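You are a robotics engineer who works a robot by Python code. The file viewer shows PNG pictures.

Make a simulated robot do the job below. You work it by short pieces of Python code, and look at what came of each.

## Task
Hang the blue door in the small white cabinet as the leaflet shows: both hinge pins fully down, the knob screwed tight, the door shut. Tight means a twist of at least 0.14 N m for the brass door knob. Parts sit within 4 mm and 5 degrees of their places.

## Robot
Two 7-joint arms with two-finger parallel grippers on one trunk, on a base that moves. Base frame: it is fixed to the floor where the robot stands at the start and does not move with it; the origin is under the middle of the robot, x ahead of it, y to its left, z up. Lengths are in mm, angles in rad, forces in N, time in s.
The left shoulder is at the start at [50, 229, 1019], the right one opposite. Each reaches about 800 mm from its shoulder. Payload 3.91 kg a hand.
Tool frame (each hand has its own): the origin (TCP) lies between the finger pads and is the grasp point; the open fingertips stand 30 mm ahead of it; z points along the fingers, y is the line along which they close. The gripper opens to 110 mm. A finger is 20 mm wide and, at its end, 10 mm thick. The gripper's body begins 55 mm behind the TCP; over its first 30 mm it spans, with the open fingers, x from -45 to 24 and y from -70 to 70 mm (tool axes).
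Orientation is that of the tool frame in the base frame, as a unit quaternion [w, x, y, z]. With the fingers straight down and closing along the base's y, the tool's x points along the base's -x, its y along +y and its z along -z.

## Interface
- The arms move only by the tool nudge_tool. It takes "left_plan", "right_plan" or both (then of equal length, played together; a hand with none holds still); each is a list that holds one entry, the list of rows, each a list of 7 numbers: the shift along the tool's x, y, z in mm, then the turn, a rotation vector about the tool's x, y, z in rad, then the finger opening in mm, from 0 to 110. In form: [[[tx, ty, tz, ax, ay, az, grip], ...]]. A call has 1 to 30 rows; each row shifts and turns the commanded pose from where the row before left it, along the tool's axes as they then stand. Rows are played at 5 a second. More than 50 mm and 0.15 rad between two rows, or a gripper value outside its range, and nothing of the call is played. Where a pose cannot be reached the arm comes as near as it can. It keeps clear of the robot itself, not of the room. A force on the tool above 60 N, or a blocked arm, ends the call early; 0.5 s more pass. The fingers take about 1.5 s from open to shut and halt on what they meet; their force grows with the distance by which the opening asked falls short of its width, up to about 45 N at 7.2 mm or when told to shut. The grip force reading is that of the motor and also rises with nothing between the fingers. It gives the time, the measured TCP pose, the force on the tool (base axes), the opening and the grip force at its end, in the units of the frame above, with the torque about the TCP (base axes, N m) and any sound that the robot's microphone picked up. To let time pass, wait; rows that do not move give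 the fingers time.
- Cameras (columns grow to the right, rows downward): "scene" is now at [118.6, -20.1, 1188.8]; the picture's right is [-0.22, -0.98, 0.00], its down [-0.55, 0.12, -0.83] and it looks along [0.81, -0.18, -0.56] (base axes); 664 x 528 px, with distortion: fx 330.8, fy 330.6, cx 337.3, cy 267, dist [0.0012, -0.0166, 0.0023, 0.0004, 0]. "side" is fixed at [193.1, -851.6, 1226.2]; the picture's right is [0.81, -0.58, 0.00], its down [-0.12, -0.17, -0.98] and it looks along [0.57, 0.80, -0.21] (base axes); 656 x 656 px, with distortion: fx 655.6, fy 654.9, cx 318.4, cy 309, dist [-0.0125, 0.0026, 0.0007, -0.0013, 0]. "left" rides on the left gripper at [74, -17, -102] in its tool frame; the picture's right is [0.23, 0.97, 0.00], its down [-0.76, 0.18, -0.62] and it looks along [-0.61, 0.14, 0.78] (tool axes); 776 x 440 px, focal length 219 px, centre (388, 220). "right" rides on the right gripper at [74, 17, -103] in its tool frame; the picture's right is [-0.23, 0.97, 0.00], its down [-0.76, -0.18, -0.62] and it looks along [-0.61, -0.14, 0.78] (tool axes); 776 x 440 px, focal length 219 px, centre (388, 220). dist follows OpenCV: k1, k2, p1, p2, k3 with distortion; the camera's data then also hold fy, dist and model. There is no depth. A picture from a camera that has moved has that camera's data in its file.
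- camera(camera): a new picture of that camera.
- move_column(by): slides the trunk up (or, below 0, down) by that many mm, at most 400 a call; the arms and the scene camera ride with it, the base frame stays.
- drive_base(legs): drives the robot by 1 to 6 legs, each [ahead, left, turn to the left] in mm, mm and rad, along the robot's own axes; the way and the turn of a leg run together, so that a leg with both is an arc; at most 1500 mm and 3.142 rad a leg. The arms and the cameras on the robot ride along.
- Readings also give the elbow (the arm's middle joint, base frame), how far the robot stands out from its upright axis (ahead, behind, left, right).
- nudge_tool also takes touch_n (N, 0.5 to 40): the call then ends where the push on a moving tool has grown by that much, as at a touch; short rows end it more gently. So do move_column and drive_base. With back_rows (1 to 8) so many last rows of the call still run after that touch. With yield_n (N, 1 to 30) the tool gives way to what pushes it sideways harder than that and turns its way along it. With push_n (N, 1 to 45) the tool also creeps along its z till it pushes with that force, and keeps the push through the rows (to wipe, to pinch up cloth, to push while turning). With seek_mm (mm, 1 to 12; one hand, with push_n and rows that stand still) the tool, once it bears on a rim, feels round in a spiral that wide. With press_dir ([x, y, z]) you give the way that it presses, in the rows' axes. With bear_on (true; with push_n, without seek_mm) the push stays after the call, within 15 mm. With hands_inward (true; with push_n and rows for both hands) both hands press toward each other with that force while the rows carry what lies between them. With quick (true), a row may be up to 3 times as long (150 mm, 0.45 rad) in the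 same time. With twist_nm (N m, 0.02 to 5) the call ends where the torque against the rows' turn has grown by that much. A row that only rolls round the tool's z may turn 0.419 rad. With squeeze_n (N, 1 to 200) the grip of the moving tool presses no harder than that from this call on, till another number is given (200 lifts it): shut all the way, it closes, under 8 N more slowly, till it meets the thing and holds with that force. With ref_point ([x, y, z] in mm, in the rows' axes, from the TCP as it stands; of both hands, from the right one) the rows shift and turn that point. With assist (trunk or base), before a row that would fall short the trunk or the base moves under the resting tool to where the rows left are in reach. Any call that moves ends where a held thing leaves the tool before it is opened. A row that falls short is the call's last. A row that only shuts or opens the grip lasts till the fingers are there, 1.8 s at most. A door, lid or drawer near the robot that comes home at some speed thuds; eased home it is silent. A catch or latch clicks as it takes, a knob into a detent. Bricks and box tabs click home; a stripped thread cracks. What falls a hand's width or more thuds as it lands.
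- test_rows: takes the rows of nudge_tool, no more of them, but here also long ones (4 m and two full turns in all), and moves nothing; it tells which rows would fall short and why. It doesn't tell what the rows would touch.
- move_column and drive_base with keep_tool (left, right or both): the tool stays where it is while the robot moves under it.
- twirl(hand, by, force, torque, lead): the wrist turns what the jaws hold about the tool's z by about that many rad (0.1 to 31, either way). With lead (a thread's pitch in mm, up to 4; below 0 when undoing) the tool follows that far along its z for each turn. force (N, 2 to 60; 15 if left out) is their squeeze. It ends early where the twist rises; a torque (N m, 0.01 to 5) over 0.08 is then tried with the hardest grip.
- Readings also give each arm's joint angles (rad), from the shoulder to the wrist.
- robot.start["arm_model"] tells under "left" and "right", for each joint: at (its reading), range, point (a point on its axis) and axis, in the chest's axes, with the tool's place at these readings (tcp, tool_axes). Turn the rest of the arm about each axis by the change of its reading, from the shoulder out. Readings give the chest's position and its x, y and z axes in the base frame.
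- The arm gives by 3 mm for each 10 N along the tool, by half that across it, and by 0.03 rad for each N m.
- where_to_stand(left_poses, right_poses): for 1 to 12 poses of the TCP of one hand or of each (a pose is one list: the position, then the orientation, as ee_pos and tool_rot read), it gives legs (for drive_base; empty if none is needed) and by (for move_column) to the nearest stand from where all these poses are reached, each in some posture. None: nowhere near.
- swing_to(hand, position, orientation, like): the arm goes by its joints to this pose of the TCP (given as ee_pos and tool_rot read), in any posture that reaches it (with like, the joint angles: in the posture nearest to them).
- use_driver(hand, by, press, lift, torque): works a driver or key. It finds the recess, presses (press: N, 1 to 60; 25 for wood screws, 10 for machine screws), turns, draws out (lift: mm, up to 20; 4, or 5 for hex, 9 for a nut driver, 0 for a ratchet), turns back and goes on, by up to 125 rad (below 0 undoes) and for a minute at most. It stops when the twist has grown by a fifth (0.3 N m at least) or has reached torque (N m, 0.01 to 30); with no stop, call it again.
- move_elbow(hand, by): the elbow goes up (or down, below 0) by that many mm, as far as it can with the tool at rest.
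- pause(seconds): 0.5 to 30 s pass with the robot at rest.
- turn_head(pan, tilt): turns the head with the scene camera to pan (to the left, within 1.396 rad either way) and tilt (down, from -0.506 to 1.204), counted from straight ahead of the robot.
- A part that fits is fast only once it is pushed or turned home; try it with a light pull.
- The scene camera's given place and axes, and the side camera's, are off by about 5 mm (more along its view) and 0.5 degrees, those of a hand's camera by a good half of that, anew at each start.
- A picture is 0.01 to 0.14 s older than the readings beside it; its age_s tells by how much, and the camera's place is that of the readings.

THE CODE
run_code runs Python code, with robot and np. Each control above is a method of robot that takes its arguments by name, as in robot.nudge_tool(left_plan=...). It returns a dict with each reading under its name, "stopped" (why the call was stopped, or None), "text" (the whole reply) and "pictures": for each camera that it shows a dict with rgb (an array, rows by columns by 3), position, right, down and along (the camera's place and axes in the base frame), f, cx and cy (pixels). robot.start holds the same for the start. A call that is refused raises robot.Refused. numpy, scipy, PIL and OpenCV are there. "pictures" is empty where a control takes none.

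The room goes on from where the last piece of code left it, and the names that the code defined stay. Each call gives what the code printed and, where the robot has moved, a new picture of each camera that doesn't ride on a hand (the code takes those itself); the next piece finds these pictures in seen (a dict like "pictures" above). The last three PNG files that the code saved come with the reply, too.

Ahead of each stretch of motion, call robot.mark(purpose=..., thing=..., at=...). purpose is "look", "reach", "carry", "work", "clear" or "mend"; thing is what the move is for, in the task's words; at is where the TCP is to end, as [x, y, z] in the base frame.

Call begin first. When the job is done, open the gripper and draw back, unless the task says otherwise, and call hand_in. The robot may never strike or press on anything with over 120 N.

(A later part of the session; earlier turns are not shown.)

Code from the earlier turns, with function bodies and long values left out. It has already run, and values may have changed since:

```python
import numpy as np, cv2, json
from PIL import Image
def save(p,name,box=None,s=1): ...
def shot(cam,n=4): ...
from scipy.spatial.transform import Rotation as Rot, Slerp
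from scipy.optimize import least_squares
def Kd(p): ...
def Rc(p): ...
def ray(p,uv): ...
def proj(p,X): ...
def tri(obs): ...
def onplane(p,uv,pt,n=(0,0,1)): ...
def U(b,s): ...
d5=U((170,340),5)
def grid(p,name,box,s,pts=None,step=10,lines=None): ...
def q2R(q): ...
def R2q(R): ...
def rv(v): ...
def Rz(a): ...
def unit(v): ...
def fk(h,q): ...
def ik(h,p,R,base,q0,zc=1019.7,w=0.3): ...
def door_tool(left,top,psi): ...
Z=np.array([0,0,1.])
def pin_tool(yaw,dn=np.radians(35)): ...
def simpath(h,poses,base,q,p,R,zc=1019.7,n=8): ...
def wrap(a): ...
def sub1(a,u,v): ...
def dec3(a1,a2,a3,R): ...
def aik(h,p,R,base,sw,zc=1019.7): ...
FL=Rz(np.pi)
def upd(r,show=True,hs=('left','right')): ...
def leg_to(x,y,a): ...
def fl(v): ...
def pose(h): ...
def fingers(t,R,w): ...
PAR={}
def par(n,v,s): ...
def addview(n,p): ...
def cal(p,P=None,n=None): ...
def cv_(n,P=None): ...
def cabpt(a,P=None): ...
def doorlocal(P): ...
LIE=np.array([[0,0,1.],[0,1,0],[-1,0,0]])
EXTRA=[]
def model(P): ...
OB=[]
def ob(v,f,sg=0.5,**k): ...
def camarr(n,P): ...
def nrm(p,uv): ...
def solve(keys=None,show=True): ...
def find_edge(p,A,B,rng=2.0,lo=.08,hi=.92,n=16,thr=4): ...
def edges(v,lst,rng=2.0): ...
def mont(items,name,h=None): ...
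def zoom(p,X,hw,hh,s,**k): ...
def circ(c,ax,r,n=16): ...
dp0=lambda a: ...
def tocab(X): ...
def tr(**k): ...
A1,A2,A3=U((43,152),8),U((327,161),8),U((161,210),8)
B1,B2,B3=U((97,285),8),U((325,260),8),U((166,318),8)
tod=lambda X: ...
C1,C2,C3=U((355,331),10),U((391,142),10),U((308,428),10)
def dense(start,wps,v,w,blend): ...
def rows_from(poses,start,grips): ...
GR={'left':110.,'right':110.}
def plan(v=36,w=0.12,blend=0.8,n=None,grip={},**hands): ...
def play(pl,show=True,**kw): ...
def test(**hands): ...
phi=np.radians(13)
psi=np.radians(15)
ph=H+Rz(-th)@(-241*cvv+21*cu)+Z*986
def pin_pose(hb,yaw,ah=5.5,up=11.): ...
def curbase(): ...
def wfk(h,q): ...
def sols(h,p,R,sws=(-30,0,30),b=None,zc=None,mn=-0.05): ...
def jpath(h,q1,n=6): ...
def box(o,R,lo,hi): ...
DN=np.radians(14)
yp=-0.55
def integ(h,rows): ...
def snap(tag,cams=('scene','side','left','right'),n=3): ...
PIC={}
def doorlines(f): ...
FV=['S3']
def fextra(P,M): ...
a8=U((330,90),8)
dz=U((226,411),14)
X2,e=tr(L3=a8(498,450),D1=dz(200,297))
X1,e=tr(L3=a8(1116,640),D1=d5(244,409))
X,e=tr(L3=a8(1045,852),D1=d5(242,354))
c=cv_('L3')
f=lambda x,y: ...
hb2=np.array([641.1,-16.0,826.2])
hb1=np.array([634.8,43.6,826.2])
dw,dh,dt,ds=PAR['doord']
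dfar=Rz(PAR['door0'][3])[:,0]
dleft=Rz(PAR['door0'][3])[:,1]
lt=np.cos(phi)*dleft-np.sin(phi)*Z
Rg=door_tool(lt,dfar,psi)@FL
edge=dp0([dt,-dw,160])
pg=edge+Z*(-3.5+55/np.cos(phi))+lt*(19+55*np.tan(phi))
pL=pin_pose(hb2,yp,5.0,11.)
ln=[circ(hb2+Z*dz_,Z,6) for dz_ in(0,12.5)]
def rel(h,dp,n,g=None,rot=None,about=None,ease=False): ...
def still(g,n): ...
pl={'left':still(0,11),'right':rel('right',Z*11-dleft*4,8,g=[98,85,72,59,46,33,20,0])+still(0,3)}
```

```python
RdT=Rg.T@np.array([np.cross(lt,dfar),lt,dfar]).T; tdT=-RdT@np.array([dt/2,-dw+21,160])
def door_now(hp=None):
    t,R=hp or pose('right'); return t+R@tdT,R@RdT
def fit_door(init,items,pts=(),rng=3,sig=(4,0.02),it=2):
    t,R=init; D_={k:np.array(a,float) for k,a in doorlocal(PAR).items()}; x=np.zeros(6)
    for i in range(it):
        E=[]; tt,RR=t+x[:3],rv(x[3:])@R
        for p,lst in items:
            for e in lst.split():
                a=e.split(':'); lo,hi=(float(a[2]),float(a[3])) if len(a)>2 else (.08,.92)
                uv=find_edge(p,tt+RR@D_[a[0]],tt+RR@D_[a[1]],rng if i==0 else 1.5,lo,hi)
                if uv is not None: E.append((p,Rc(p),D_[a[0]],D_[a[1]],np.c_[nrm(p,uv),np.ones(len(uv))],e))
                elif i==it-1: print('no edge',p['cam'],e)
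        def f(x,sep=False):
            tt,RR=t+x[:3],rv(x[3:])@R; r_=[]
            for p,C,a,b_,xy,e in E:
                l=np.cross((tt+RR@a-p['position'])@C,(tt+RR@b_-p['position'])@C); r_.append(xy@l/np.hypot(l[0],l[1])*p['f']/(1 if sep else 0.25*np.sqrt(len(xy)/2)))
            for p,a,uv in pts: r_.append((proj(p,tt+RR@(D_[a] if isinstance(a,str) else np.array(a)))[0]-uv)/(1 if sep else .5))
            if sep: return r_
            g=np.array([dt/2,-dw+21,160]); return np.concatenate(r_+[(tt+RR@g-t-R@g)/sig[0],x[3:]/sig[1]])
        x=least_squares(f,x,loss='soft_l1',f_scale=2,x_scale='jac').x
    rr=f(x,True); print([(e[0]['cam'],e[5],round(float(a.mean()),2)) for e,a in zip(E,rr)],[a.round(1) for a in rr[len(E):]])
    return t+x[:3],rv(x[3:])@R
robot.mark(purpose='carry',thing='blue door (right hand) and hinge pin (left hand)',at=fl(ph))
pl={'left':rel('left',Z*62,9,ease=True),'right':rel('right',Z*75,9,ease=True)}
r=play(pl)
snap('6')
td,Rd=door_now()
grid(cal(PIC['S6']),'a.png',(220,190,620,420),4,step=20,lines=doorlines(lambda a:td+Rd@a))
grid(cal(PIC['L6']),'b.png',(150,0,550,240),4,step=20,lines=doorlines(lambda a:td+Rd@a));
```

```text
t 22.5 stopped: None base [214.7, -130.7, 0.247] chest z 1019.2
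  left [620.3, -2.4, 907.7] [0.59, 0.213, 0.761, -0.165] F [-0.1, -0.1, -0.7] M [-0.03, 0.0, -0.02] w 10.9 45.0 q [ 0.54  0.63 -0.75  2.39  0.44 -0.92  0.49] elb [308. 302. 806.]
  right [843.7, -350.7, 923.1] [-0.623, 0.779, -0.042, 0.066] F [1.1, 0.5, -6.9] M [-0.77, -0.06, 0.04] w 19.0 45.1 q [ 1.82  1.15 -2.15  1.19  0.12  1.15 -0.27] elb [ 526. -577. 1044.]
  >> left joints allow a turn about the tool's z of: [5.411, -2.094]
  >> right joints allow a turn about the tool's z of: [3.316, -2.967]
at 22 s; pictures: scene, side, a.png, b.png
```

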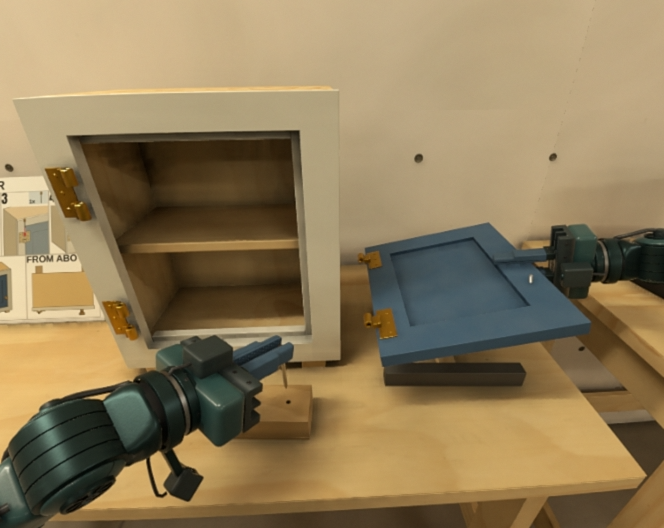

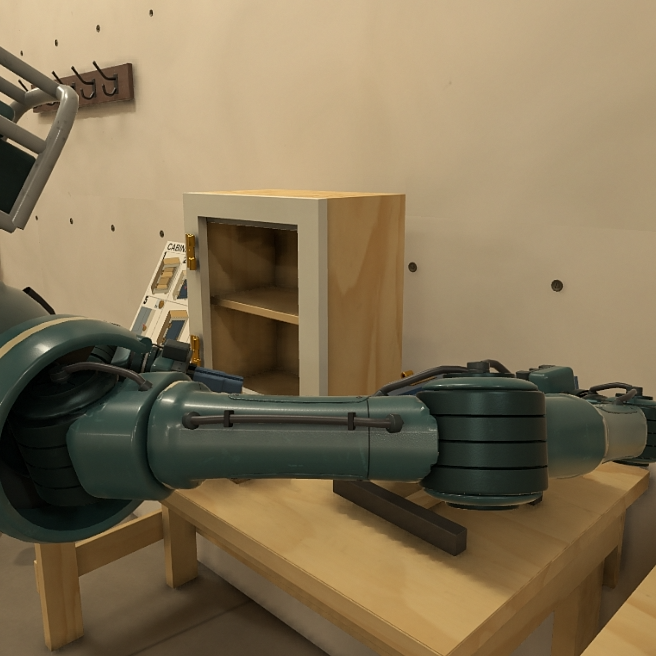

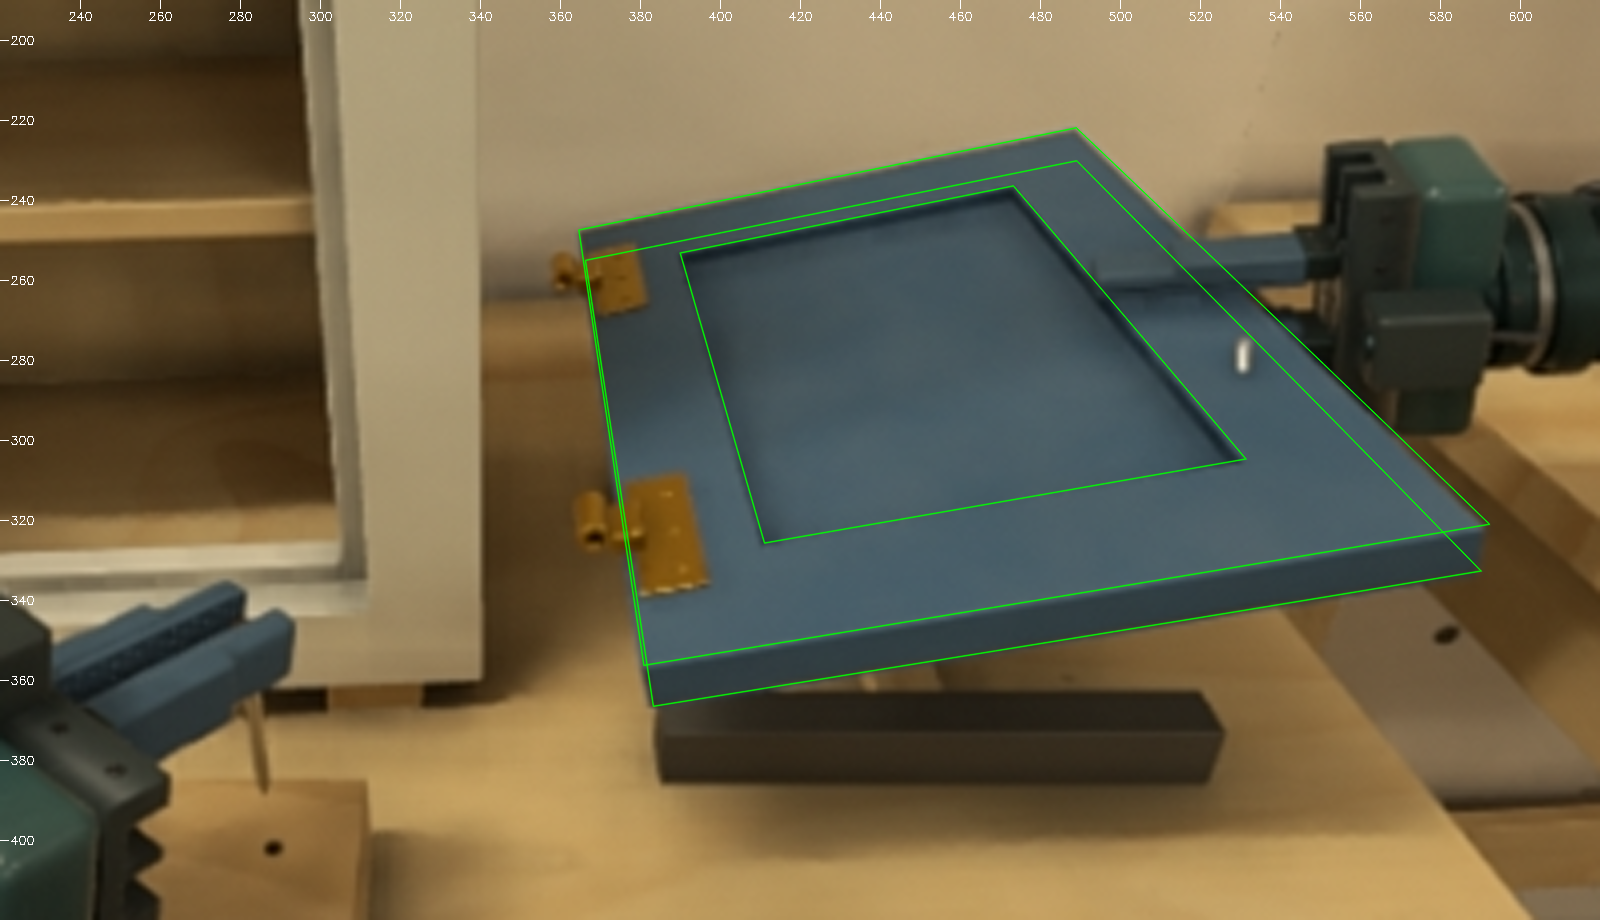

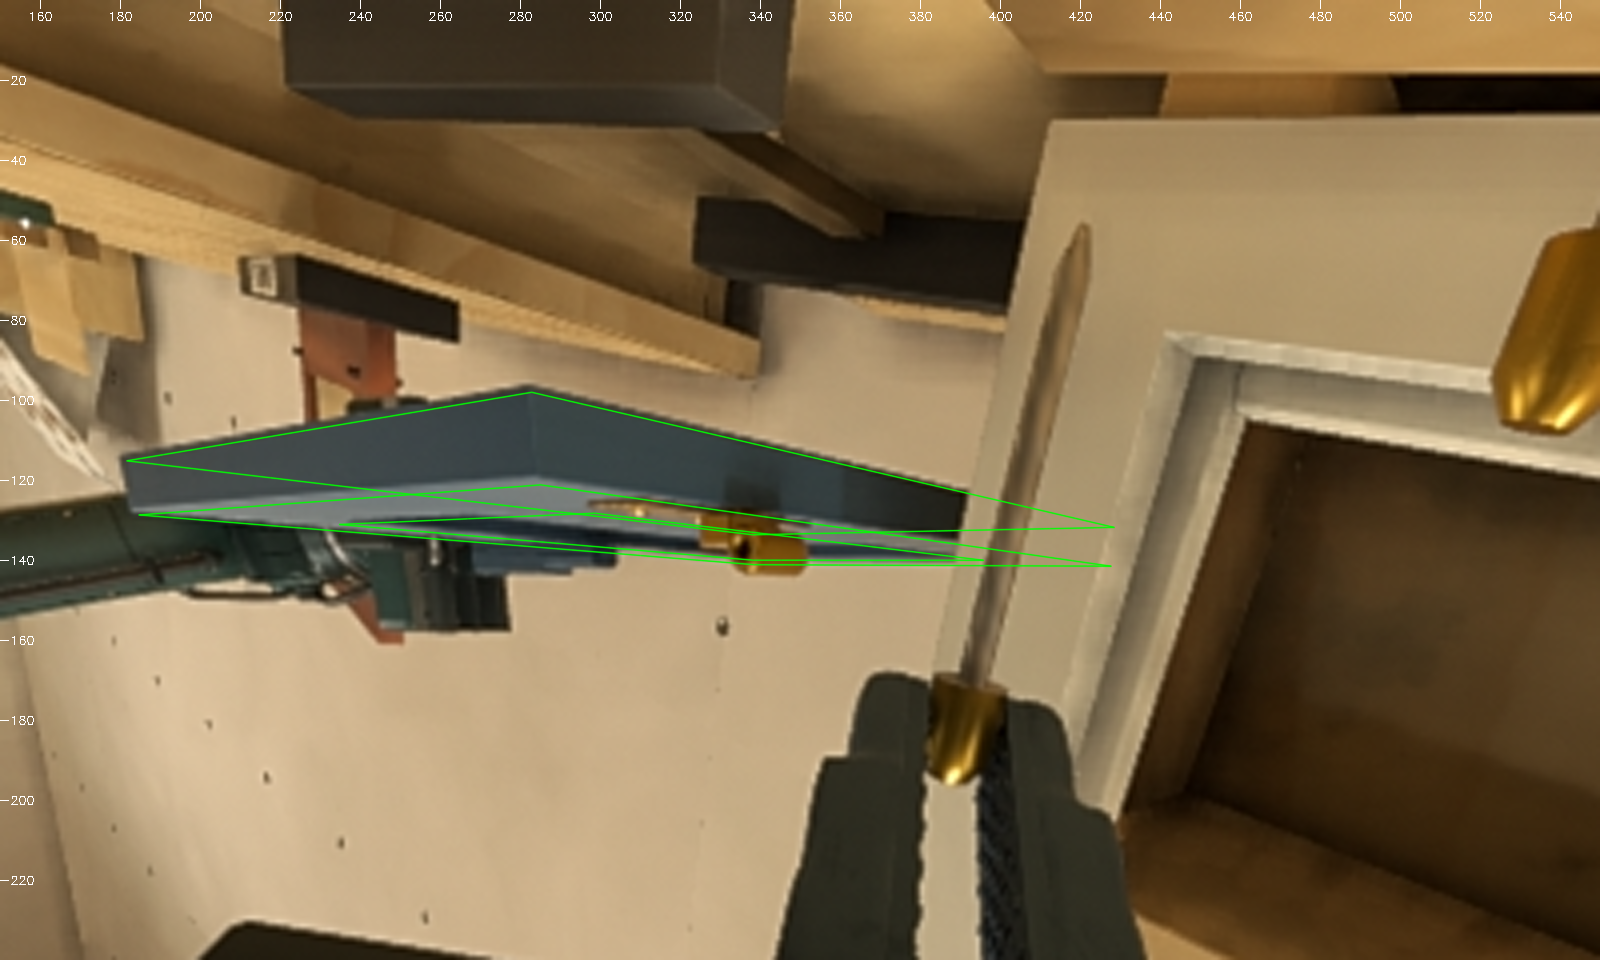

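```python
def tp(**k): return tri([(cal(PIC[n]),uv) for n,uv in k.items()])
X,e=tp(L6=U((150,0),4)(1085,226),S6=U((220,190),4)(265,793)); t,R=pose('left'); tipT=R.T@(X-t)
hbT=R.T@(onplane(cal(PIC['L6']),U((150,0),4)(970,682),t+R@pL[1].T@(hb2-pL[0]),R@pL[1].T@Rz(yp)[:,0])-t)
print('tip',X,e,tipT,'hb',hbT,'nominal hb',pL[1].T@(hb2-pL[0]),'dir',pin_tool(0,DN)@(tipT-hbT))
td,Rd=fit_door(door_now(),[(cal(PIC['S6']),'FL:FR NR:FR:.05:.25 NR:FR:.65:.95 NLb:NRb:.3:.95 pFL:pFR NL:FL:.35:.65'),(cal(PIC['L6']),'NLb:NRb NLb:FLb:.05:.5')])
t,R=pose('right'); print('tcp in door',Rd.T@(t-td),'rot',Rot.from_matrix(RdT.T@R.T@Rd).as_rotvec())
tdT,RdT=R.T@(td-t),R.T@Rd
cy=PAR['cab'][3]; cu=Rz(cy)[:,0]; cvv=Rz(cy)[:,1]
ks=[]
for nm,a,b_,c in (('Ut',A1(192,138),A2(254,203),A3(244,202)),('Ult',A1(296,418),A2(251,388),A3(249,388)),('Ub',A1(343,533),A2(249,472),A3(252,474)),('Lt',B1(190,160),B2(254,186),B3(239,160)),('Llt',B1(262,340),B2(252,330),B3(246,338)),('Lb',B1(295,415),B2(250,398),B3(250,416))):
    X,e=tr(S2=a,S1=b_,D1=c); ks.append(X); print(nm,X.round(1),tocab(X).round(1))
H=np.mean(ks,0)*[1,1,0]; zmid=(ks[0][2]+ks[2][2]+ks[3][2]+ks[5][2])/4; print(H,zmid)
X,e=tr(S2=C1(155,297),R2=C2(314,194),D1=C3(113,207),L3=a8(75,215)); print('door knuckle bottom',tod(X),e)
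KD=np.array([-11.8,8.3,dh/2])
def hang(thd,du=0,dv=0,dz=0):
    Rd=Rz(cy-np.radians(thd)); td=H+Z*(zmid+dz)+cu*du+cvv*dv-Rd@KD; R=Rd@RdT.T; return td-R@tdT,R
Ru=hang(8)[1]; Rm=Slerp([0,1],Rot.from_matrix([R,Ru]))(0.5).as_matrix()
wR=[(cabpt([15,-598,190]),Rm),(cabpt([-95,-585,220]),Ru),(cabpt([-95,-400,218]),hang(12)[1]),hang(15,-30,-18,45),hang(15,-28,-15,8)]
yi=cy-np.radians(8)
wL=[pin_pose(np.array([625,90,960]),-0.3),pin_pose(H+Z*1125-50*cu+22*cvv,yi)]
pl=plan(left=wL,right=wR,v=26,w=0.10,blend=0.8); print(len(pl['left']))
A_,B_=integ('left',pl['left']),integ('right',pl['right'])
D_=np.array(list(doorlocal(PAR).values())[:8]+[(-12,15,60),(-12,15,250)])
for (pl_,Rl_),(p,R) in list(zip(A_,B_))[::2]:
    C=tocab(p+(tdT+D_@RdT.T)@R.T); G=tocab(np.array([p+R@[x,70,-55] for x in(-45,24)]))
    print(tocab(p).round(),'door umax %.0f vmax %.0f zmin %.0f'%(C[:,0].max(),C[:,1].max(),C[:,2].min()+820),'body u %.0f v %.0f'%(G[:,0].max(),G[:,1].max()),'left',tocab(pl_).round())
test(left=A_[1::2]+[pin_pose(H+Z*1175,yi)],right=B_[1::2]+[hang(20)])
```

```text
tip [641.661 -15.85  827.372] [[0.4, 0.6], [0.2, 0.2]] [71.504 -0.428 44.462] hb [12.574 -1.948 27.982] nominal hb [11.883  0.    27.81 ] dir [  1.734   1.52  -61.166]
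[('scene', 'FL:FR', 0.11), ('scene', 'NR:FR:.05:.25', 0.11), ('scene', 'NR:FR:.65:.95', 0.13), ('scene', 'NLb:NRb:.3:.95', -0.22), ('scene', 'pFL:pFR', 0.09), ('scene', 'NL:FL:.35:.65', -0.25), ('left', 'NLb:NRb', 0.26), ('left', 'NLb:FLb:.05:.5', 0.11)] []
tcp in door [   7.666 -234.297  159.147] rot [-0.004 -0.004  0.003]
Ut [ 687.2  228.  1105.5] [ -9.4   7.5 285.7]
Ult [ 686.   227.7 1064.1] [-10.6   7.3 244.3]
Ub [ 686.1  227.8 1044.9] [-10.5   7.4 225.1]
Lt [686.2 228.1 915.7] [-10.3   7.7  95.9]
Llt [686.5 228.5 874. ] [-10.    8.   54.2]
Lb [686.9 228.8 854.6] [-9.6  8.3 34.8]
[686.482 228.152   0.   ] 980.201987901427
door knuckle bottom [-11.932   8.265  51.886] [[0.2, 0.3], [0.2, 0.6], [-0.3, 0.6], [-0.4, 0.3]]
33
[  49. -589.  107.] door umax 217 vmax -337 zmin 861 body u 56 v -642 left [-113. -206.   90.]
[  42. -591.  125.] door umax 214 vmax -340 zmin 857 body u 58 v -644 left [-113. -191.  101.]
[  33. -593.  146.] door umax 205 vmax -343 zmin 854 body u 60 v -647 left [-113. -173.  113.]
[  24. -596.  167.] door umax 189 vmax -346 zmin 855 body u 61 v -649 left [-114. -155.  126.]
[  13. -597.  187.] door umax 164 vmax -348 zmin 858 body u 59 v -651 left [-114. -137.  139.]
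[ -10. -595.  197.] door umax 121 vmax -346 zmin 857 body u 42 v -648 left [-114. -119.  152.]
[ -38. -592.  204.] door umax 70 vmax -343 zmin 859 body u 20 v -644 left [-112. -103.  166.]
[ -65. -589.  212.] door umax 14 vmax -339 zmin 866 body u -4 v -640 left [-110.  -88.  182.]
[ -89. -580.  218.] door umax -37 vmax -331 zmin 877 body u -28 v -631 left [-107.  -74.  199.]
[ -95. -540.  219.] door umax -48 vmax -291 zmin 880 body u -33 v -592 left [-104.  -59.  215.]
[ -95. -490.  219.] door umax -43 vmax -241 zmin 880 body u -34 v -543 left [-101.  -45.  232.]
[ -95. -439.  218.] door umax -39 vmax -191 zmin 879 body u -35 v -493 left [-97. -31. 249.]
[ -94. -389.  217.] door umax -34 vmax -141 zmin 878 body u -35 v -444 left [-94. -17. 265.]
[ -91. -338.  214.] door umax -26 vmax -91 zmin 875 body u -32 v -395 left [-91.  -3. 282.]
[ -87. -288.  210.] door umax -19 vmax -42 zmin 871 body u -29 v -346 left [-88.  12. 298.]
[ -83. -252.  192.] door umax -13 vmax -6 zmin 853 body u -27 v -310 left [-85.  26. 315.]
[ -82. -247.  170.] door umax -11 vmax -1 zmin 831 body u -25 v -305 left [-83.  33. 323.]
left hand would fall short: row 6, 7 (row 6: joint 4 at its end (1 is at the shoulder); short by 22.0 mm and 0.035 rad; another posture of the arm reaches the last pose; with assist the robot looks for a place from which the rows are in reach)
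at 22 s; pictures: scene, side
```

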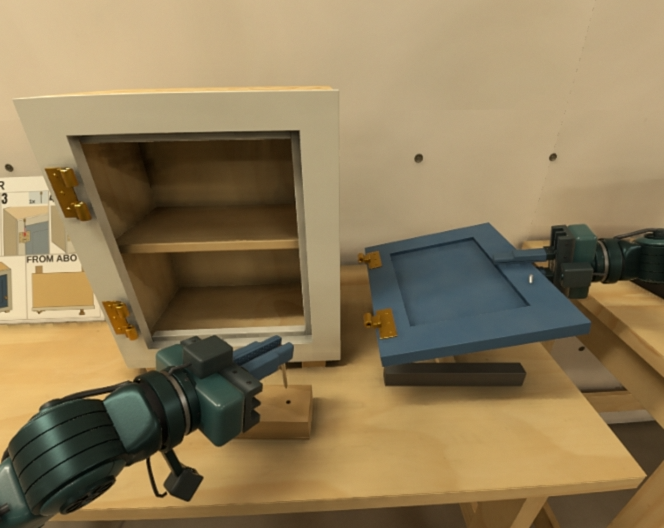

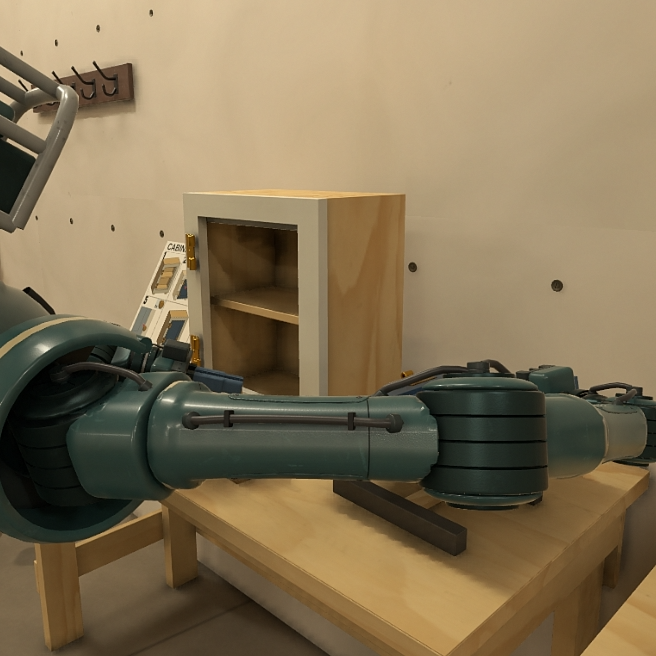

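```python
wL=[pin_pose(np.array([645,-5,928]),-0.55),pin_pose(np.array([655,140,1000]),-0.4),pin_pose(H+Z*1125-45*cu+22*cvv,yi)]
wR[-1]=hang(15,-28,-15,12)
pl=plan(left=wL,right=wR,v=26,w=0.10,blend=0.7,n=30)
A_,B_=integ('left',pl['left']),integ('right',pl['right'])
print('tip clearance to other pin',min(np.linalg.norm(p+R@tipT-(hb1+Z*17)) for p,R in A_))
tx=robot.test_rows(left_plan=[pl['left']],right_plan=[pl['right']])['text']; print(tx)
if tx.startswith('every'):
    r=play(pl)
    upd(robot.turn_head(pan=0.30,tilt=0.45),False)
    snap('7')
    td,Rd=door_now(); dl=doorlines(lambda a:td+Rd@a)
    grid(cal(PIC['S7']),'a.png',(150,100,560,500),3,step=20,lines=dl)
    grid(cal(PIC['L7']),'b.png',(0,0,600,300),3,step=20,lines=dl);
```

```text
tip clearance to other pin 45.05663629513609
every row is in reach
t 29.7 stopped: None base [214.7, -130.7, 0.247] chest z 1019.7
  left [614.0, 241.1, 1141.3] [0.616, -0.01, 0.787, 0.005] F [0.3, -0.5, 1.0] M [0.02, 0.0, 0.01] w 10.8 45.3 q [ 1.14  1.05 -0.36  2.22  1.   -1.35  0.65] elb [292. 394. 974.]
  right [655.6, -32.9, 993.7] [-0.536, 0.451, 0.407, 0.586] F [-0.1, 0.0, -6.9] M [-0.77, 0.04, -0.01] w 19.0 44.9 q [ 1.15  0.86 -1.34  2.06  1.04  0.23 -2.88] elb [ 569. -509.  934.]
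  >> left joints allow a turn about the tool's z of: [3.84, -2.967]
  >> right joints allow a turn about the tool's z of: [6.109, -2.269]
at 31 s; pictures: scene, side, a.png, b.png
```

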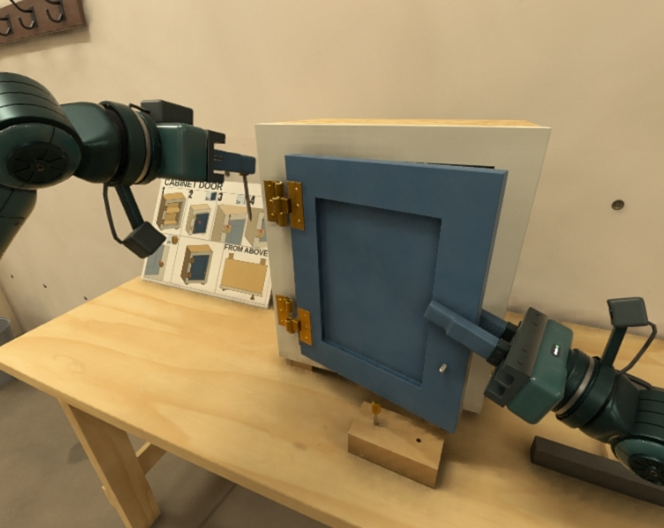

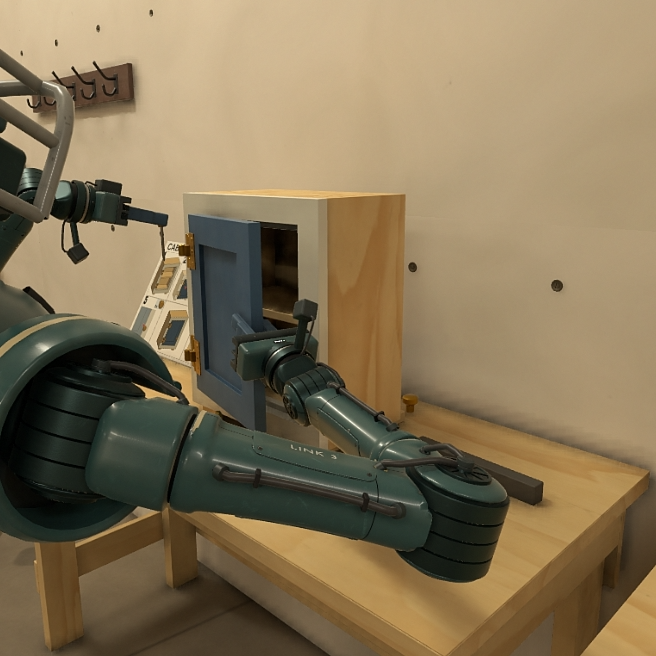

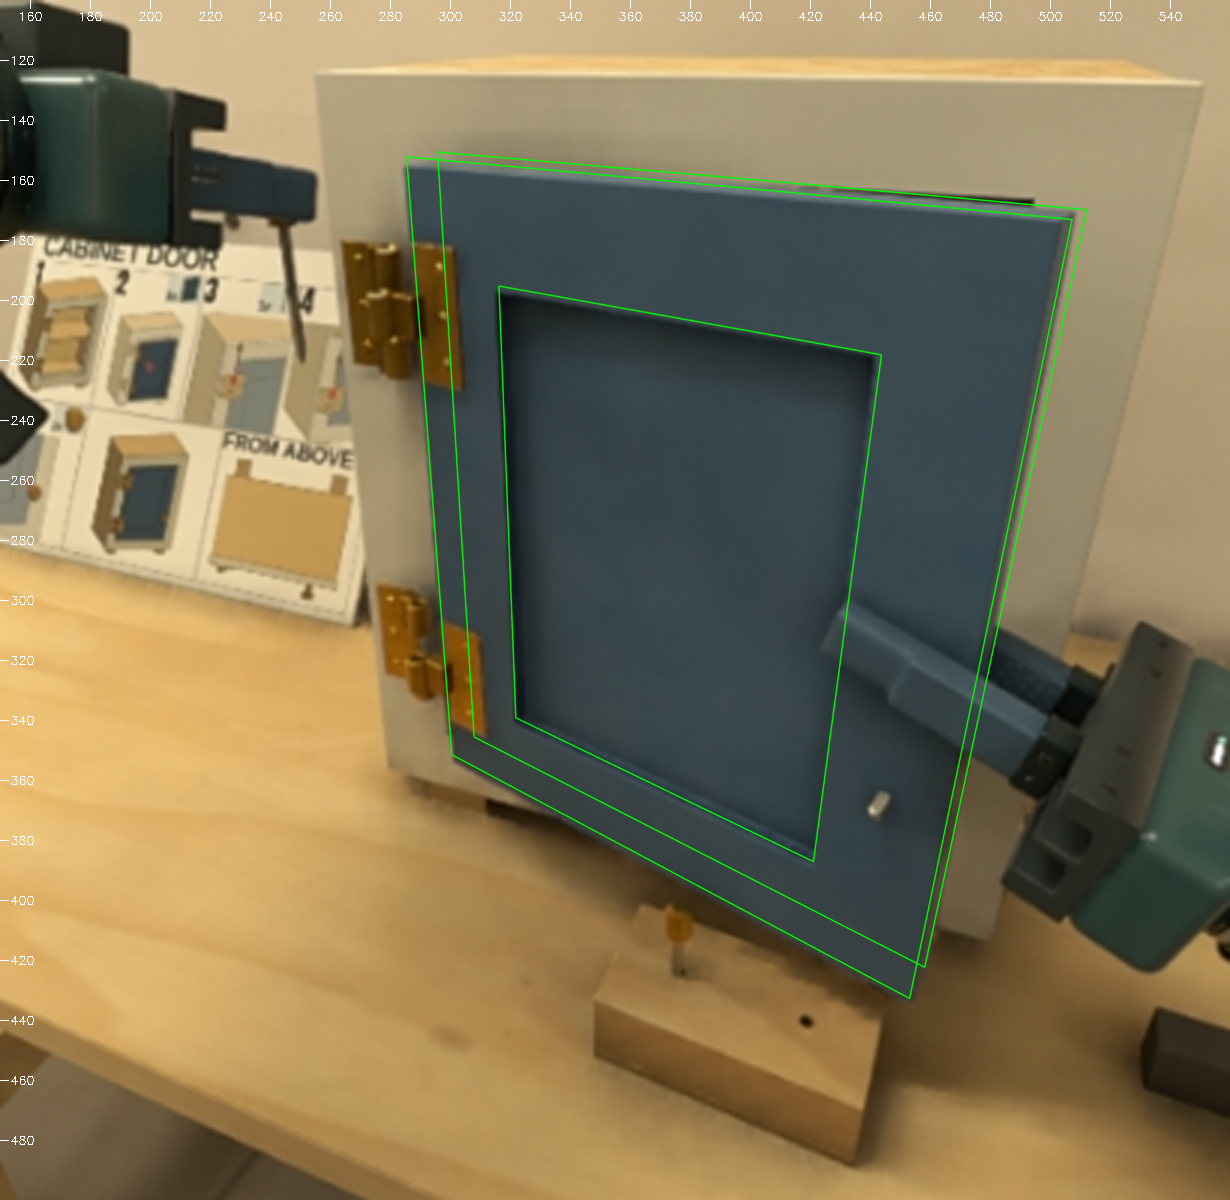

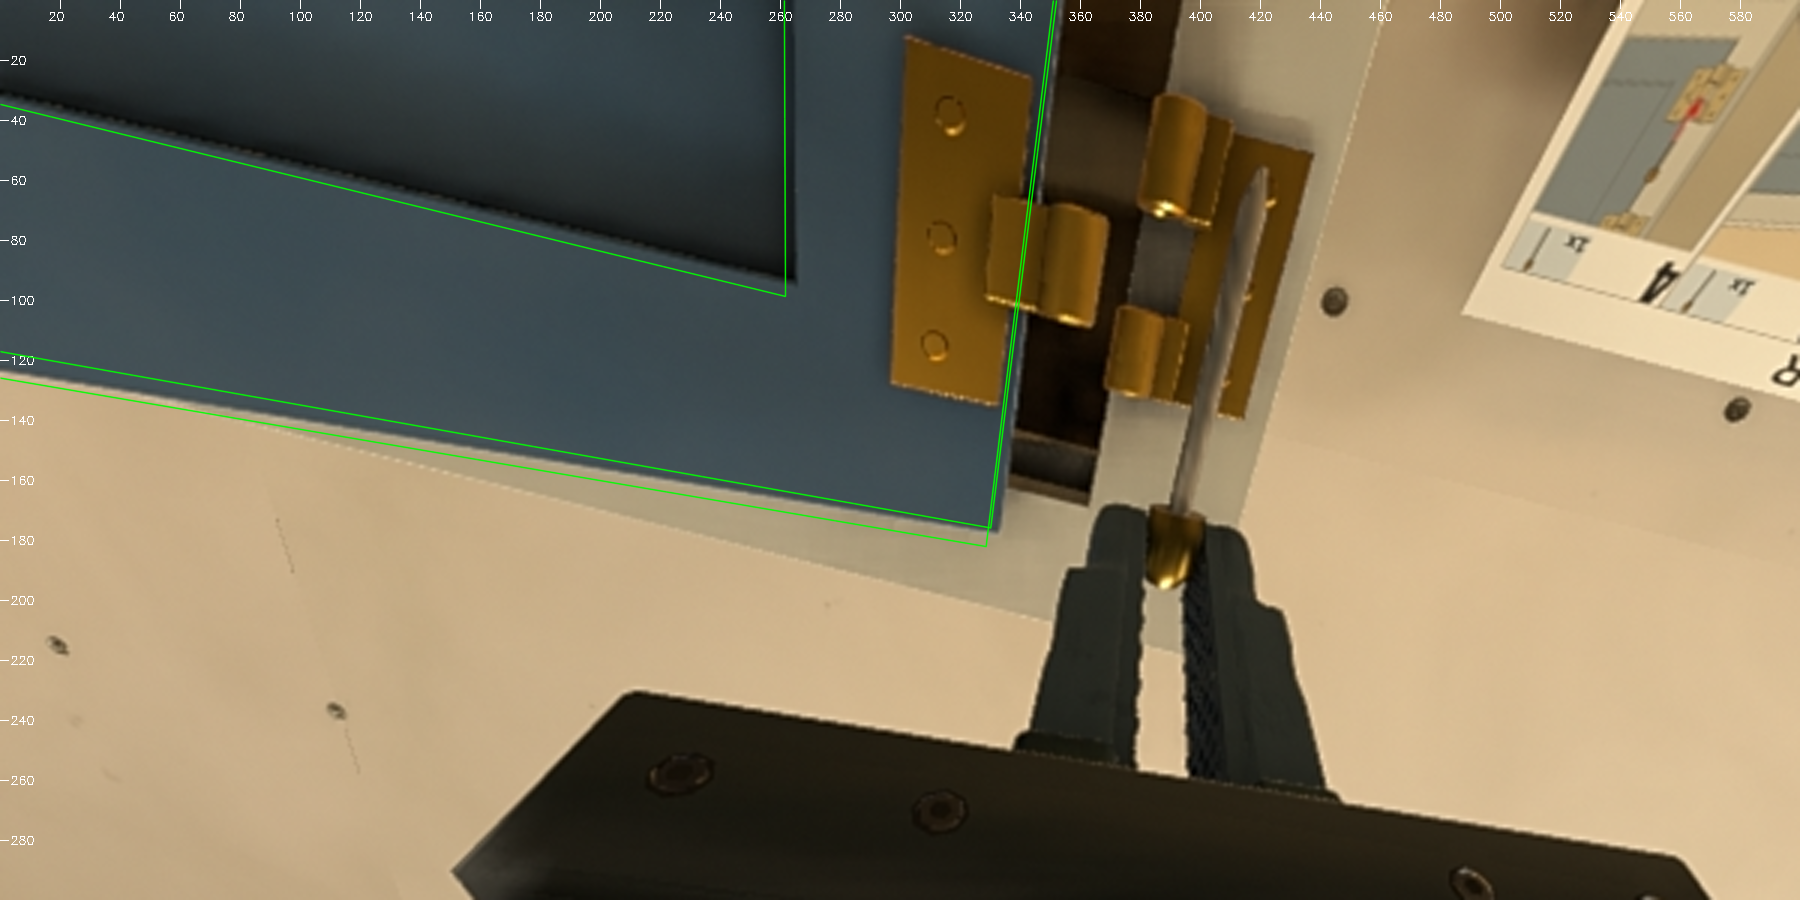

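```python
for n in('L7','S7','D7'): addview(n,PIC[n])
t3=U((0,0),3)
ob('L7',t3,0.6,oTL=(1089,507)); ob('S7',U((150,100),3),0.6,TL=(316,73),TR=(1203,85),BL=(389,768),BR=(988,940))
solve(show=False)
edges('L7','TL:BL:.11:.37 TL:TR:.15:.65 oTL:oBL:.01:.09 oBL:oTL:.645:.69',2.5)
edges('S7','TL:BL:.02:.3 TR:BR:.05:.55 BL:BR:.25:.4')
solve(show=False)
for k in('scene','side','left','right','cab','cabd','doord','v_L7','v_S7'): print(k,PAR[k])
grid(cv_('L7'),'a.png',(290,5,450,150),9)
mont([zoom(cv_('S7'),H+Z*1075,22,32,9),zoom(cv_('S7'),H+Z*880,22,32,9),zoom(cv_('D7'),H+Z*1075,18,32,9),zoom(cv_('D7'),H+Z*880,18,32,9)],'b.png')
```

```text
scene [ 5.665  0.701  7.063 -0.002 -0.     0.009]
side [ 0.289 -2.271 -5.434 -0.003  0.001  0.006]
left [-1.355 -0.53   2.273 -0.002 -0.002 -0.003]
right [ 1.296  1.818  1.594 -0.005 -0.005 -0.005]
cab [698.109 222.832 819.682   0.162]
cabd [259.06  320.179  44.926  39.482 207.104]
doord [254.825 314.485  18.515  47.397]
v_L7 [-0.783  0.297 -0.679  0.    -0.    -0.   ]
v_S7 [-0.132  0.049 -0.119 -0.    -0.    -0.   ]
at 31 s; pictures: a.png, b.png
```

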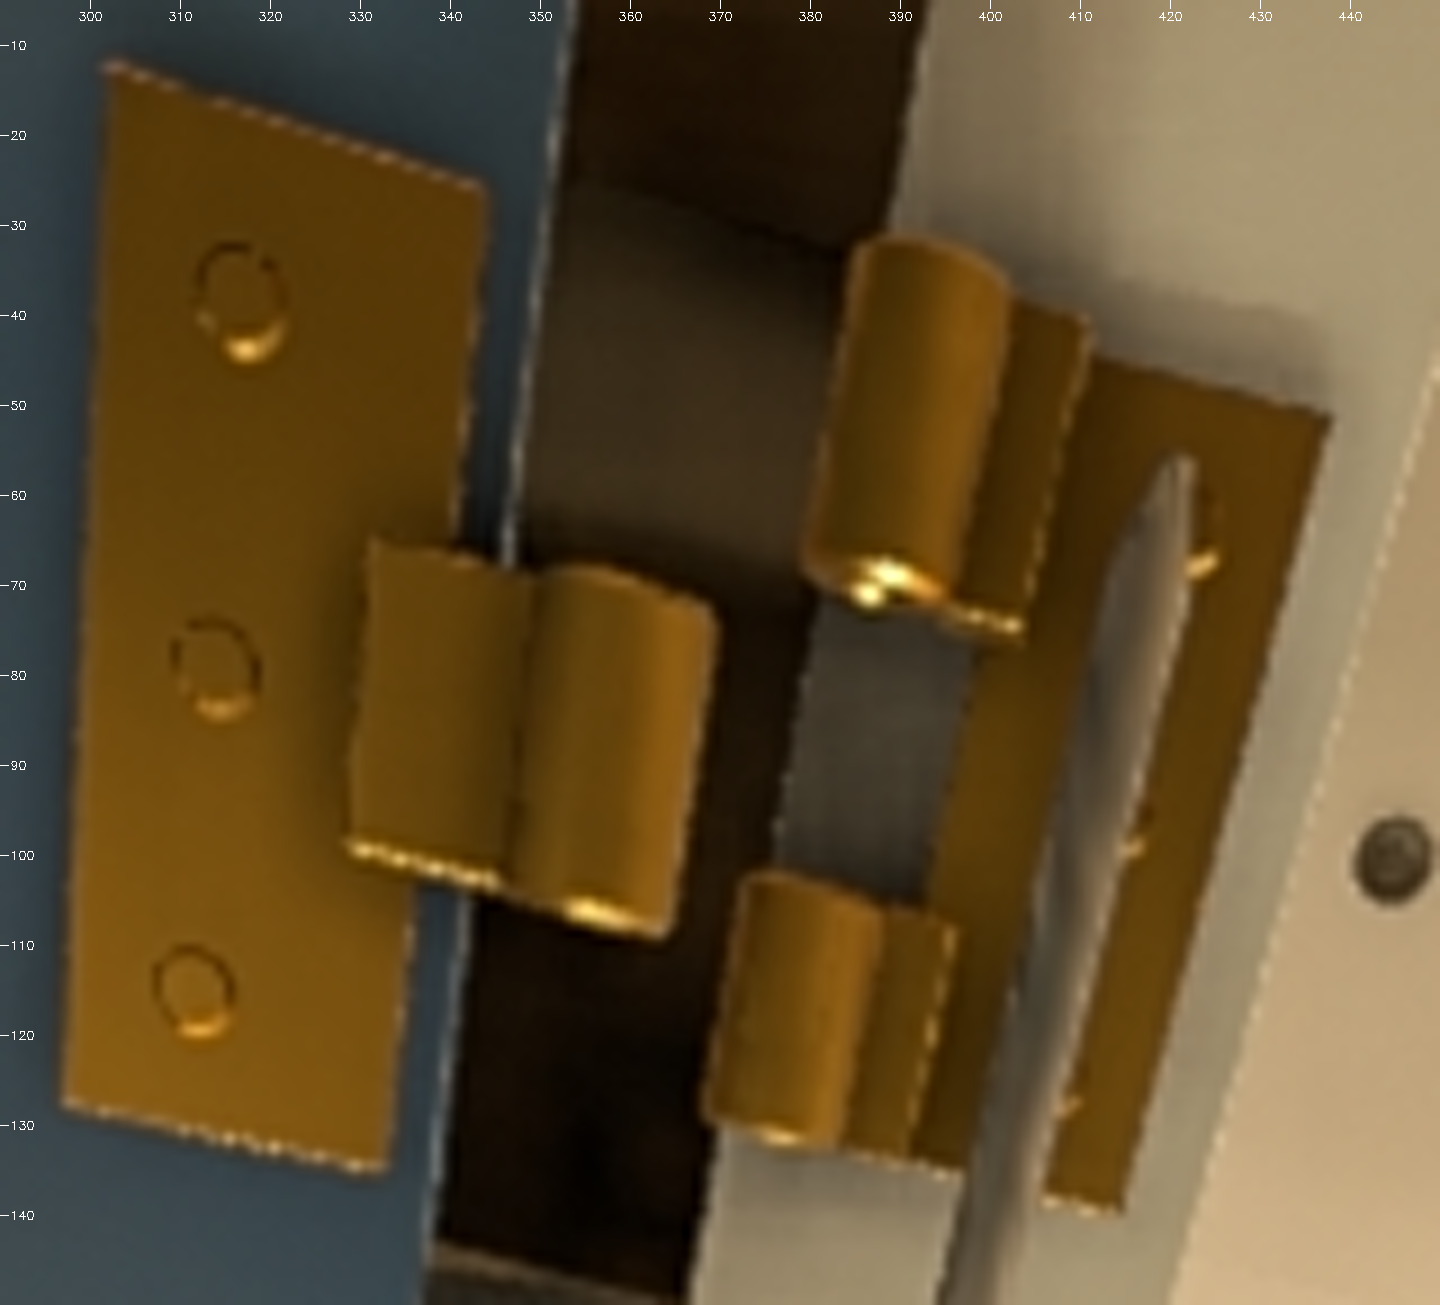

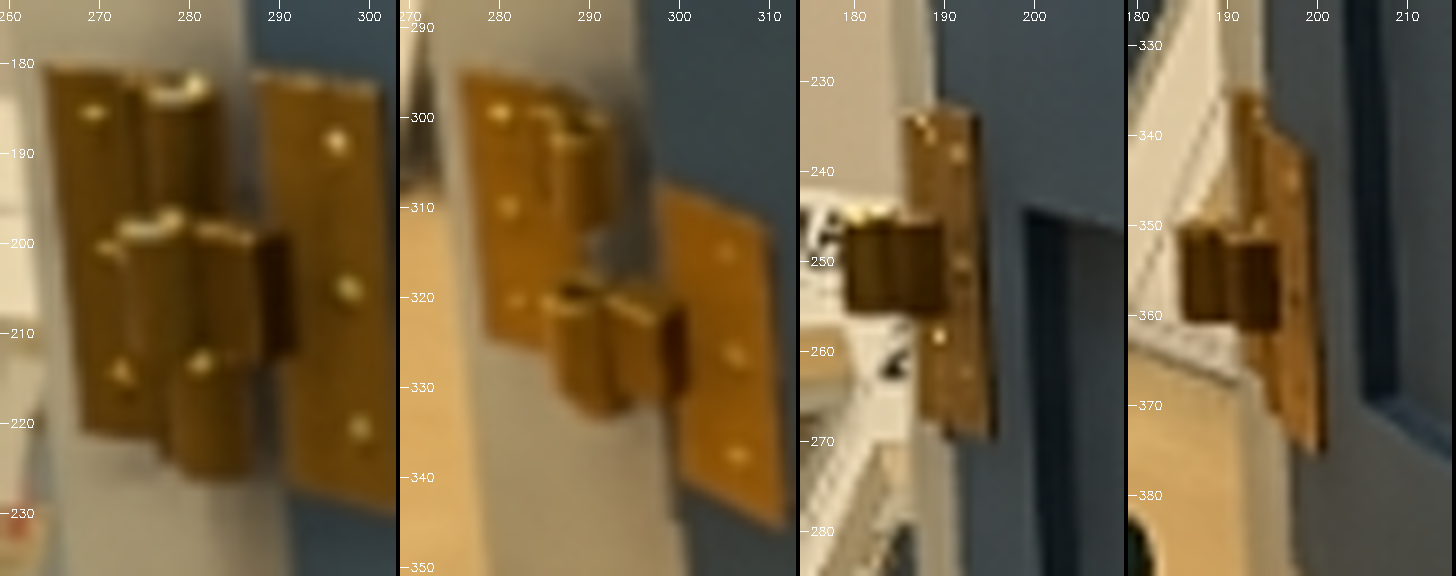

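```python
par('hinge',[-10.5,7.7,65.3,190,30.5,11],5); par('dk',[-11.8,8.3,62,10,-27.3,-2],[5,5,5,5,5,1])
DP={}
def hextra(P,M):
    u,v,z0,sp,hl,gp=P['hinge']; du,dv,dz0,dl_,pv,pu=P['dk']
    for nm,zc_ in(('L',z0),('U',z0+sp)):
        for k,o in(('t',hl),('ub',gp),('lt',-gp),('b',-hl)): M[nm+k]=cabpt([u,v,zc_+o],P)
    loc=dict(doorlocal(P))
    for nm,zc_ in(('L',dz0),('U',dz0+sp)):
        loc['k'+nm+'t']=(du,dv,zc_+dl_); loc['k'+nm+'b']=(du,dv,zc_-dl_); loc['q'+nm+'t']=(pu,pv,zc_+hl); loc['q'+nm+'b']=(pu,pv,zc_-hl)
    A=np.array(list(loc.values()),float)
    M.update(zip(['d'+k for k in loc],P['door0'][:3]+A@(Rz(P['door0'][3])@LIE).T))
    for n,R0_ in DP.items(): M.update(zip([n+k for k in loc],P[n][:3]+A@(cv2.Rodrigues(P[n][3:])[0]@R0_).T))
EXTRA.append(hextra)
for nm,a,b_,c in (('Ut',A1(192,138),A2(254,203),A3(244,202)),('Ult',A1(296,418),A2(251,388),A3(249,388)),('Ub',A1(343,533),A2(249,472),A3(252,474)),('Lt',B1(190,160),B2(254,186),B3(239,160)),('Llt',B1(262,340),B2(252,330),B3(246,338)),('Lb',B1(295,415),B2(250,398),B3(250,416))):
    for v_,uv in(('S2',a),('S1',b_),('D1',c)): OB.append((v_,nm,np.array(uv),0.5))
for v_,uv in dict(S2=C1(155,297),R2=C2(314,194),D1=C3(113,207),L3=a8(75,215)).items(): OB.append((v_,'dkLb',np.array(uv),0.5))
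for v_,uv in dict(S2=C1(412,453),R2=C2(168,109),D1=C3(170,403)).items(): OB.append((v_,'dqLb',np.array(uv),0.5))
for v_,uv in dict(S2=C1(354,153),R2=C2(172,342),D1=C3(479,272)).items(): OB.append((v_,'dqLt',np.array(uv),0.5))
td,Rd=door_now(); DP['e']=Rd; par('e',np.r_[td,0,0,0],[6,6,6,.02,.02,.02])
ob('L7',U((290,5),9),0.4,Ub=(930,266),Ult=(876,585),Uub=(813,886),Ut=(767,1133),ekUb=(628,590),ekUt=(588,915),eqUb=(105,60),eqUt=(62,1107))
ob('L7',t3,0.5,eFL=(1000,534),epFL=(796,285))
ob('S7',U((259,173),9),0.5,Ut=(181,88),ekUt=(157,224),eqUt=(377,86)); ob('S7',U((269-400/9,287),9),0.5,Lt=(579,121),ekLt=(577,290),eqLb=(783,529))
ob('D7',U((174-800/9,221),9),0.5,ekUt=(870,215),ekUb=(873,314)); ob('D7',U((179-1128/9,325),9),0.5,ekLt=(1205,226),ekLb=(1208,319))
ob('S7',U((150,100),3),0.7,eFL=(404,167),eFR=(1064,220),eNR=(909,1001),eNL=(452,761))
solve(show=False)
edges('L7','eFL:eFR:.03:.7 eFL:eNL:.02:.28 epFL:epFR:.03:.6 epFL:epNL:.02:.15')
edges('S7','eFL:eFR:.05:.6 eNL:eFL:.35:.65 eNL:eNR:.45:.95 eNRb:eFRb:.6:.95 epFL:epFR epFL:epNL')
edges('D7','eFL:eFR:.05:.4 eNL:eFL:.35:.65 epFL:epNL')
solve()
M=model(PAR)
for k in 'UL': print(k,'door knuckle centre - gap centre',tocab((M['ek'+k+'t']+M['ek'+k+'b'])/2)-tocab((M[k+'ub']+M[k+'lt'])/2))
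td,Rd=PAR['e'][:3],rv(PAR['e'][3:])@DP['e']; print('door up in cab',Rz(PAR['cab'][3]).T@Rd[:,2],'tcp in door',Rd.T@(pose('right')[0]-td))
```

```text
cost 227.1 1913
scene [ 5.95   0.771  7.28  -0.002 -0.     0.009] +- [0.554 0.536 0.625 0.001 0.001 0.001]
side [ 0.624 -2.633 -4.916 -0.003  0.001  0.006] +- [1.233 1.003 1.111 0.001 0.001 0.001]
left [-1.097 -0.973  3.008 -0.003 -0.003 -0.002] +- [0.497 0.54  0.546 0.001 0.001 0.001]
right [ 1.138  1.685  1.874 -0.006 -0.004 -0.005] +- [0.598 0.645 0.693 0.001 0.001 0.001]
cab [698.367 223.268 819.427   0.161] +- [0.46  0.432 0.434 0.001]
cabd [259.529 320.203  44.786  39.442 206.774] +- [0.315 0.422 0.126 0.183 0.445]
door0 [ 659.93  -141.166  808.022    0.108] +- [0.337 0.38  0.356 0.001]
doord [254.306 313.949  18.537  46.979] +- [0.304 0.392 0.131 0.126]
table [ 609.326 -480.147  759.276    0.16  1299.837  552.21 ] +- [0.721 0.734 0.669 0.001 2.03  1.464]
fing [ 0.891  9.614 29.805  8.527] +- [0.197 0.197 0.416 0.819]
p_stud [ 781.087 -360.256  819.72 ] +- [0.871 0.686 0.728]
p_pin1b [635.572  44.031 799.961] +- [0.688 0.401 0.455]
p_pin2b [641.847 -15.654 799.913] +- [0.615 0.436 0.463]
p_blkNRb [616.007 -48.816 762.329] +- [0.904 0.744 0.916]
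p_blkNLb [603.562  69.86  761.683] +- [1.007 0.752 1.018]
t_S3left [-0.087 -0.267 -0.046] +- [0.406 0.368 0.355]
t_S3right [-0.458 -0.032  0.123] +- [0.45  0.441 0.379]
hinge [-11.769   6.053  66.072 189.558  30.874  10.829] +- [0.33  0.159 0.375 0.33  0.133 0.172]
dk [-11.613   8.804  62.117   9.902 -27.244  -2.093] +- [0.317 0.195 0.31  0.141 0.179 0.336]
e [669.861 197.315 831.413  -0.013   0.006  -0.   ] +- [0.585 0.501 0.444 0.001 0.002 0.002]
  out S0 TL [-1.6 -0.4]
  out S0 oBR [0.8 1.4]
U door knuckle centre - gap centre [-28.533 -12.224   7.884]
L door knuckle centre - gap centre [-29.27  -14.802   7.903]
door up in cab [0.004 0.014 1.   ] tcp in door [   9.09  -234.19   159.295]
at 31 s; pictures: none, as the robot has not moved
```

```python
def door_target(thd,du=0,dv=0,dz=0):
    cy=PAR['cab'][3]; u,v,z0=PAR['hinge'][:3]; Rd=Rz(cy-np.radians(thd)); return cabpt([u+du,v+dv,z0+dz])-Rd@PAR['dk'][:3],Rd
def door_pose(n): return PAR[n][:3].copy(),rv(PAR[n][3:])@DP[n]
def set_inhand(n):
    global tdT,RdT
    td,Rd=door_pose(n); t,R=pose('right'); tdT,RdT=R.T@(td-t),R.T@Rd
def tool_for(td,Rd): R=Rd@RdT.T; return td-R@tdT,R
set_inhand('e')
tg=door_target(18,-12.5,-8,0.3); goal=tool_for(*tg)
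r=play(plan(right=[goal],v=3,w=0.012),touch_n=5)
print(pose('right')[0]-goal[0],Rot.from_matrix(pose('right')[1]@goal[1].T).as_rotvec())
snap('8')
def kn_lines(n):
    M=model(PAR); Rd=door_pose(n)[1]
    return [circ(M[a+k],Z,6) for a in 'UL' for k in('t','ub','lt','b')]+[circ(M[n+'k'+a+k],Rd[:,2],6) for a in 'UL' for k in 'tb']
DP['f']=tg[1]; par('f',np.r_[tg[0],0,0,0],[3,3,3,.008,.008,.008])
for n in('L8','S8','D8'): addview(n,PIC[n])
td,Rd=door_pose('f'); dl=doorlines(lambda a:td+Rd@a)[::2]+kn_lines('f')
grid(cv_('L8'),'a.png',(250,0,470,190),6,lines=dl)
grid(cv_('S8'),'b.png',(250,110,560,450),4,step=20,lines=dl)
a=PIC['R7']['rgb'];c=PIC['R8']['rgb']; Image.fromarray(np.hstack([a[:300,200:600],c[:300,200:600]])).resize((1600,600)).save('c.png')
```

```text
t 32.8 stopped: None base [214.7, -130.7, 0.247] chest z 1019.0
  right [658.3, -25.3, 982.7] [-0.52, 0.458, 0.391, 0.606] F [0.4, -0.3, -7.3] M [-0.77, 0.13, -0.02] w 19.0 44.9 q [ 0.92  0.77 -1.1   2.06  0.9   0.1  -2.88] elb [ 559. -495.  888.]
  >> right joints allow a turn about the tool's z of: [6.283, -2.269]
[ 0.288  0.536 -0.278] [-0.     0.004  0.002]
at 33 s; pictures: scene, side, a.png, b.png, c.png
```

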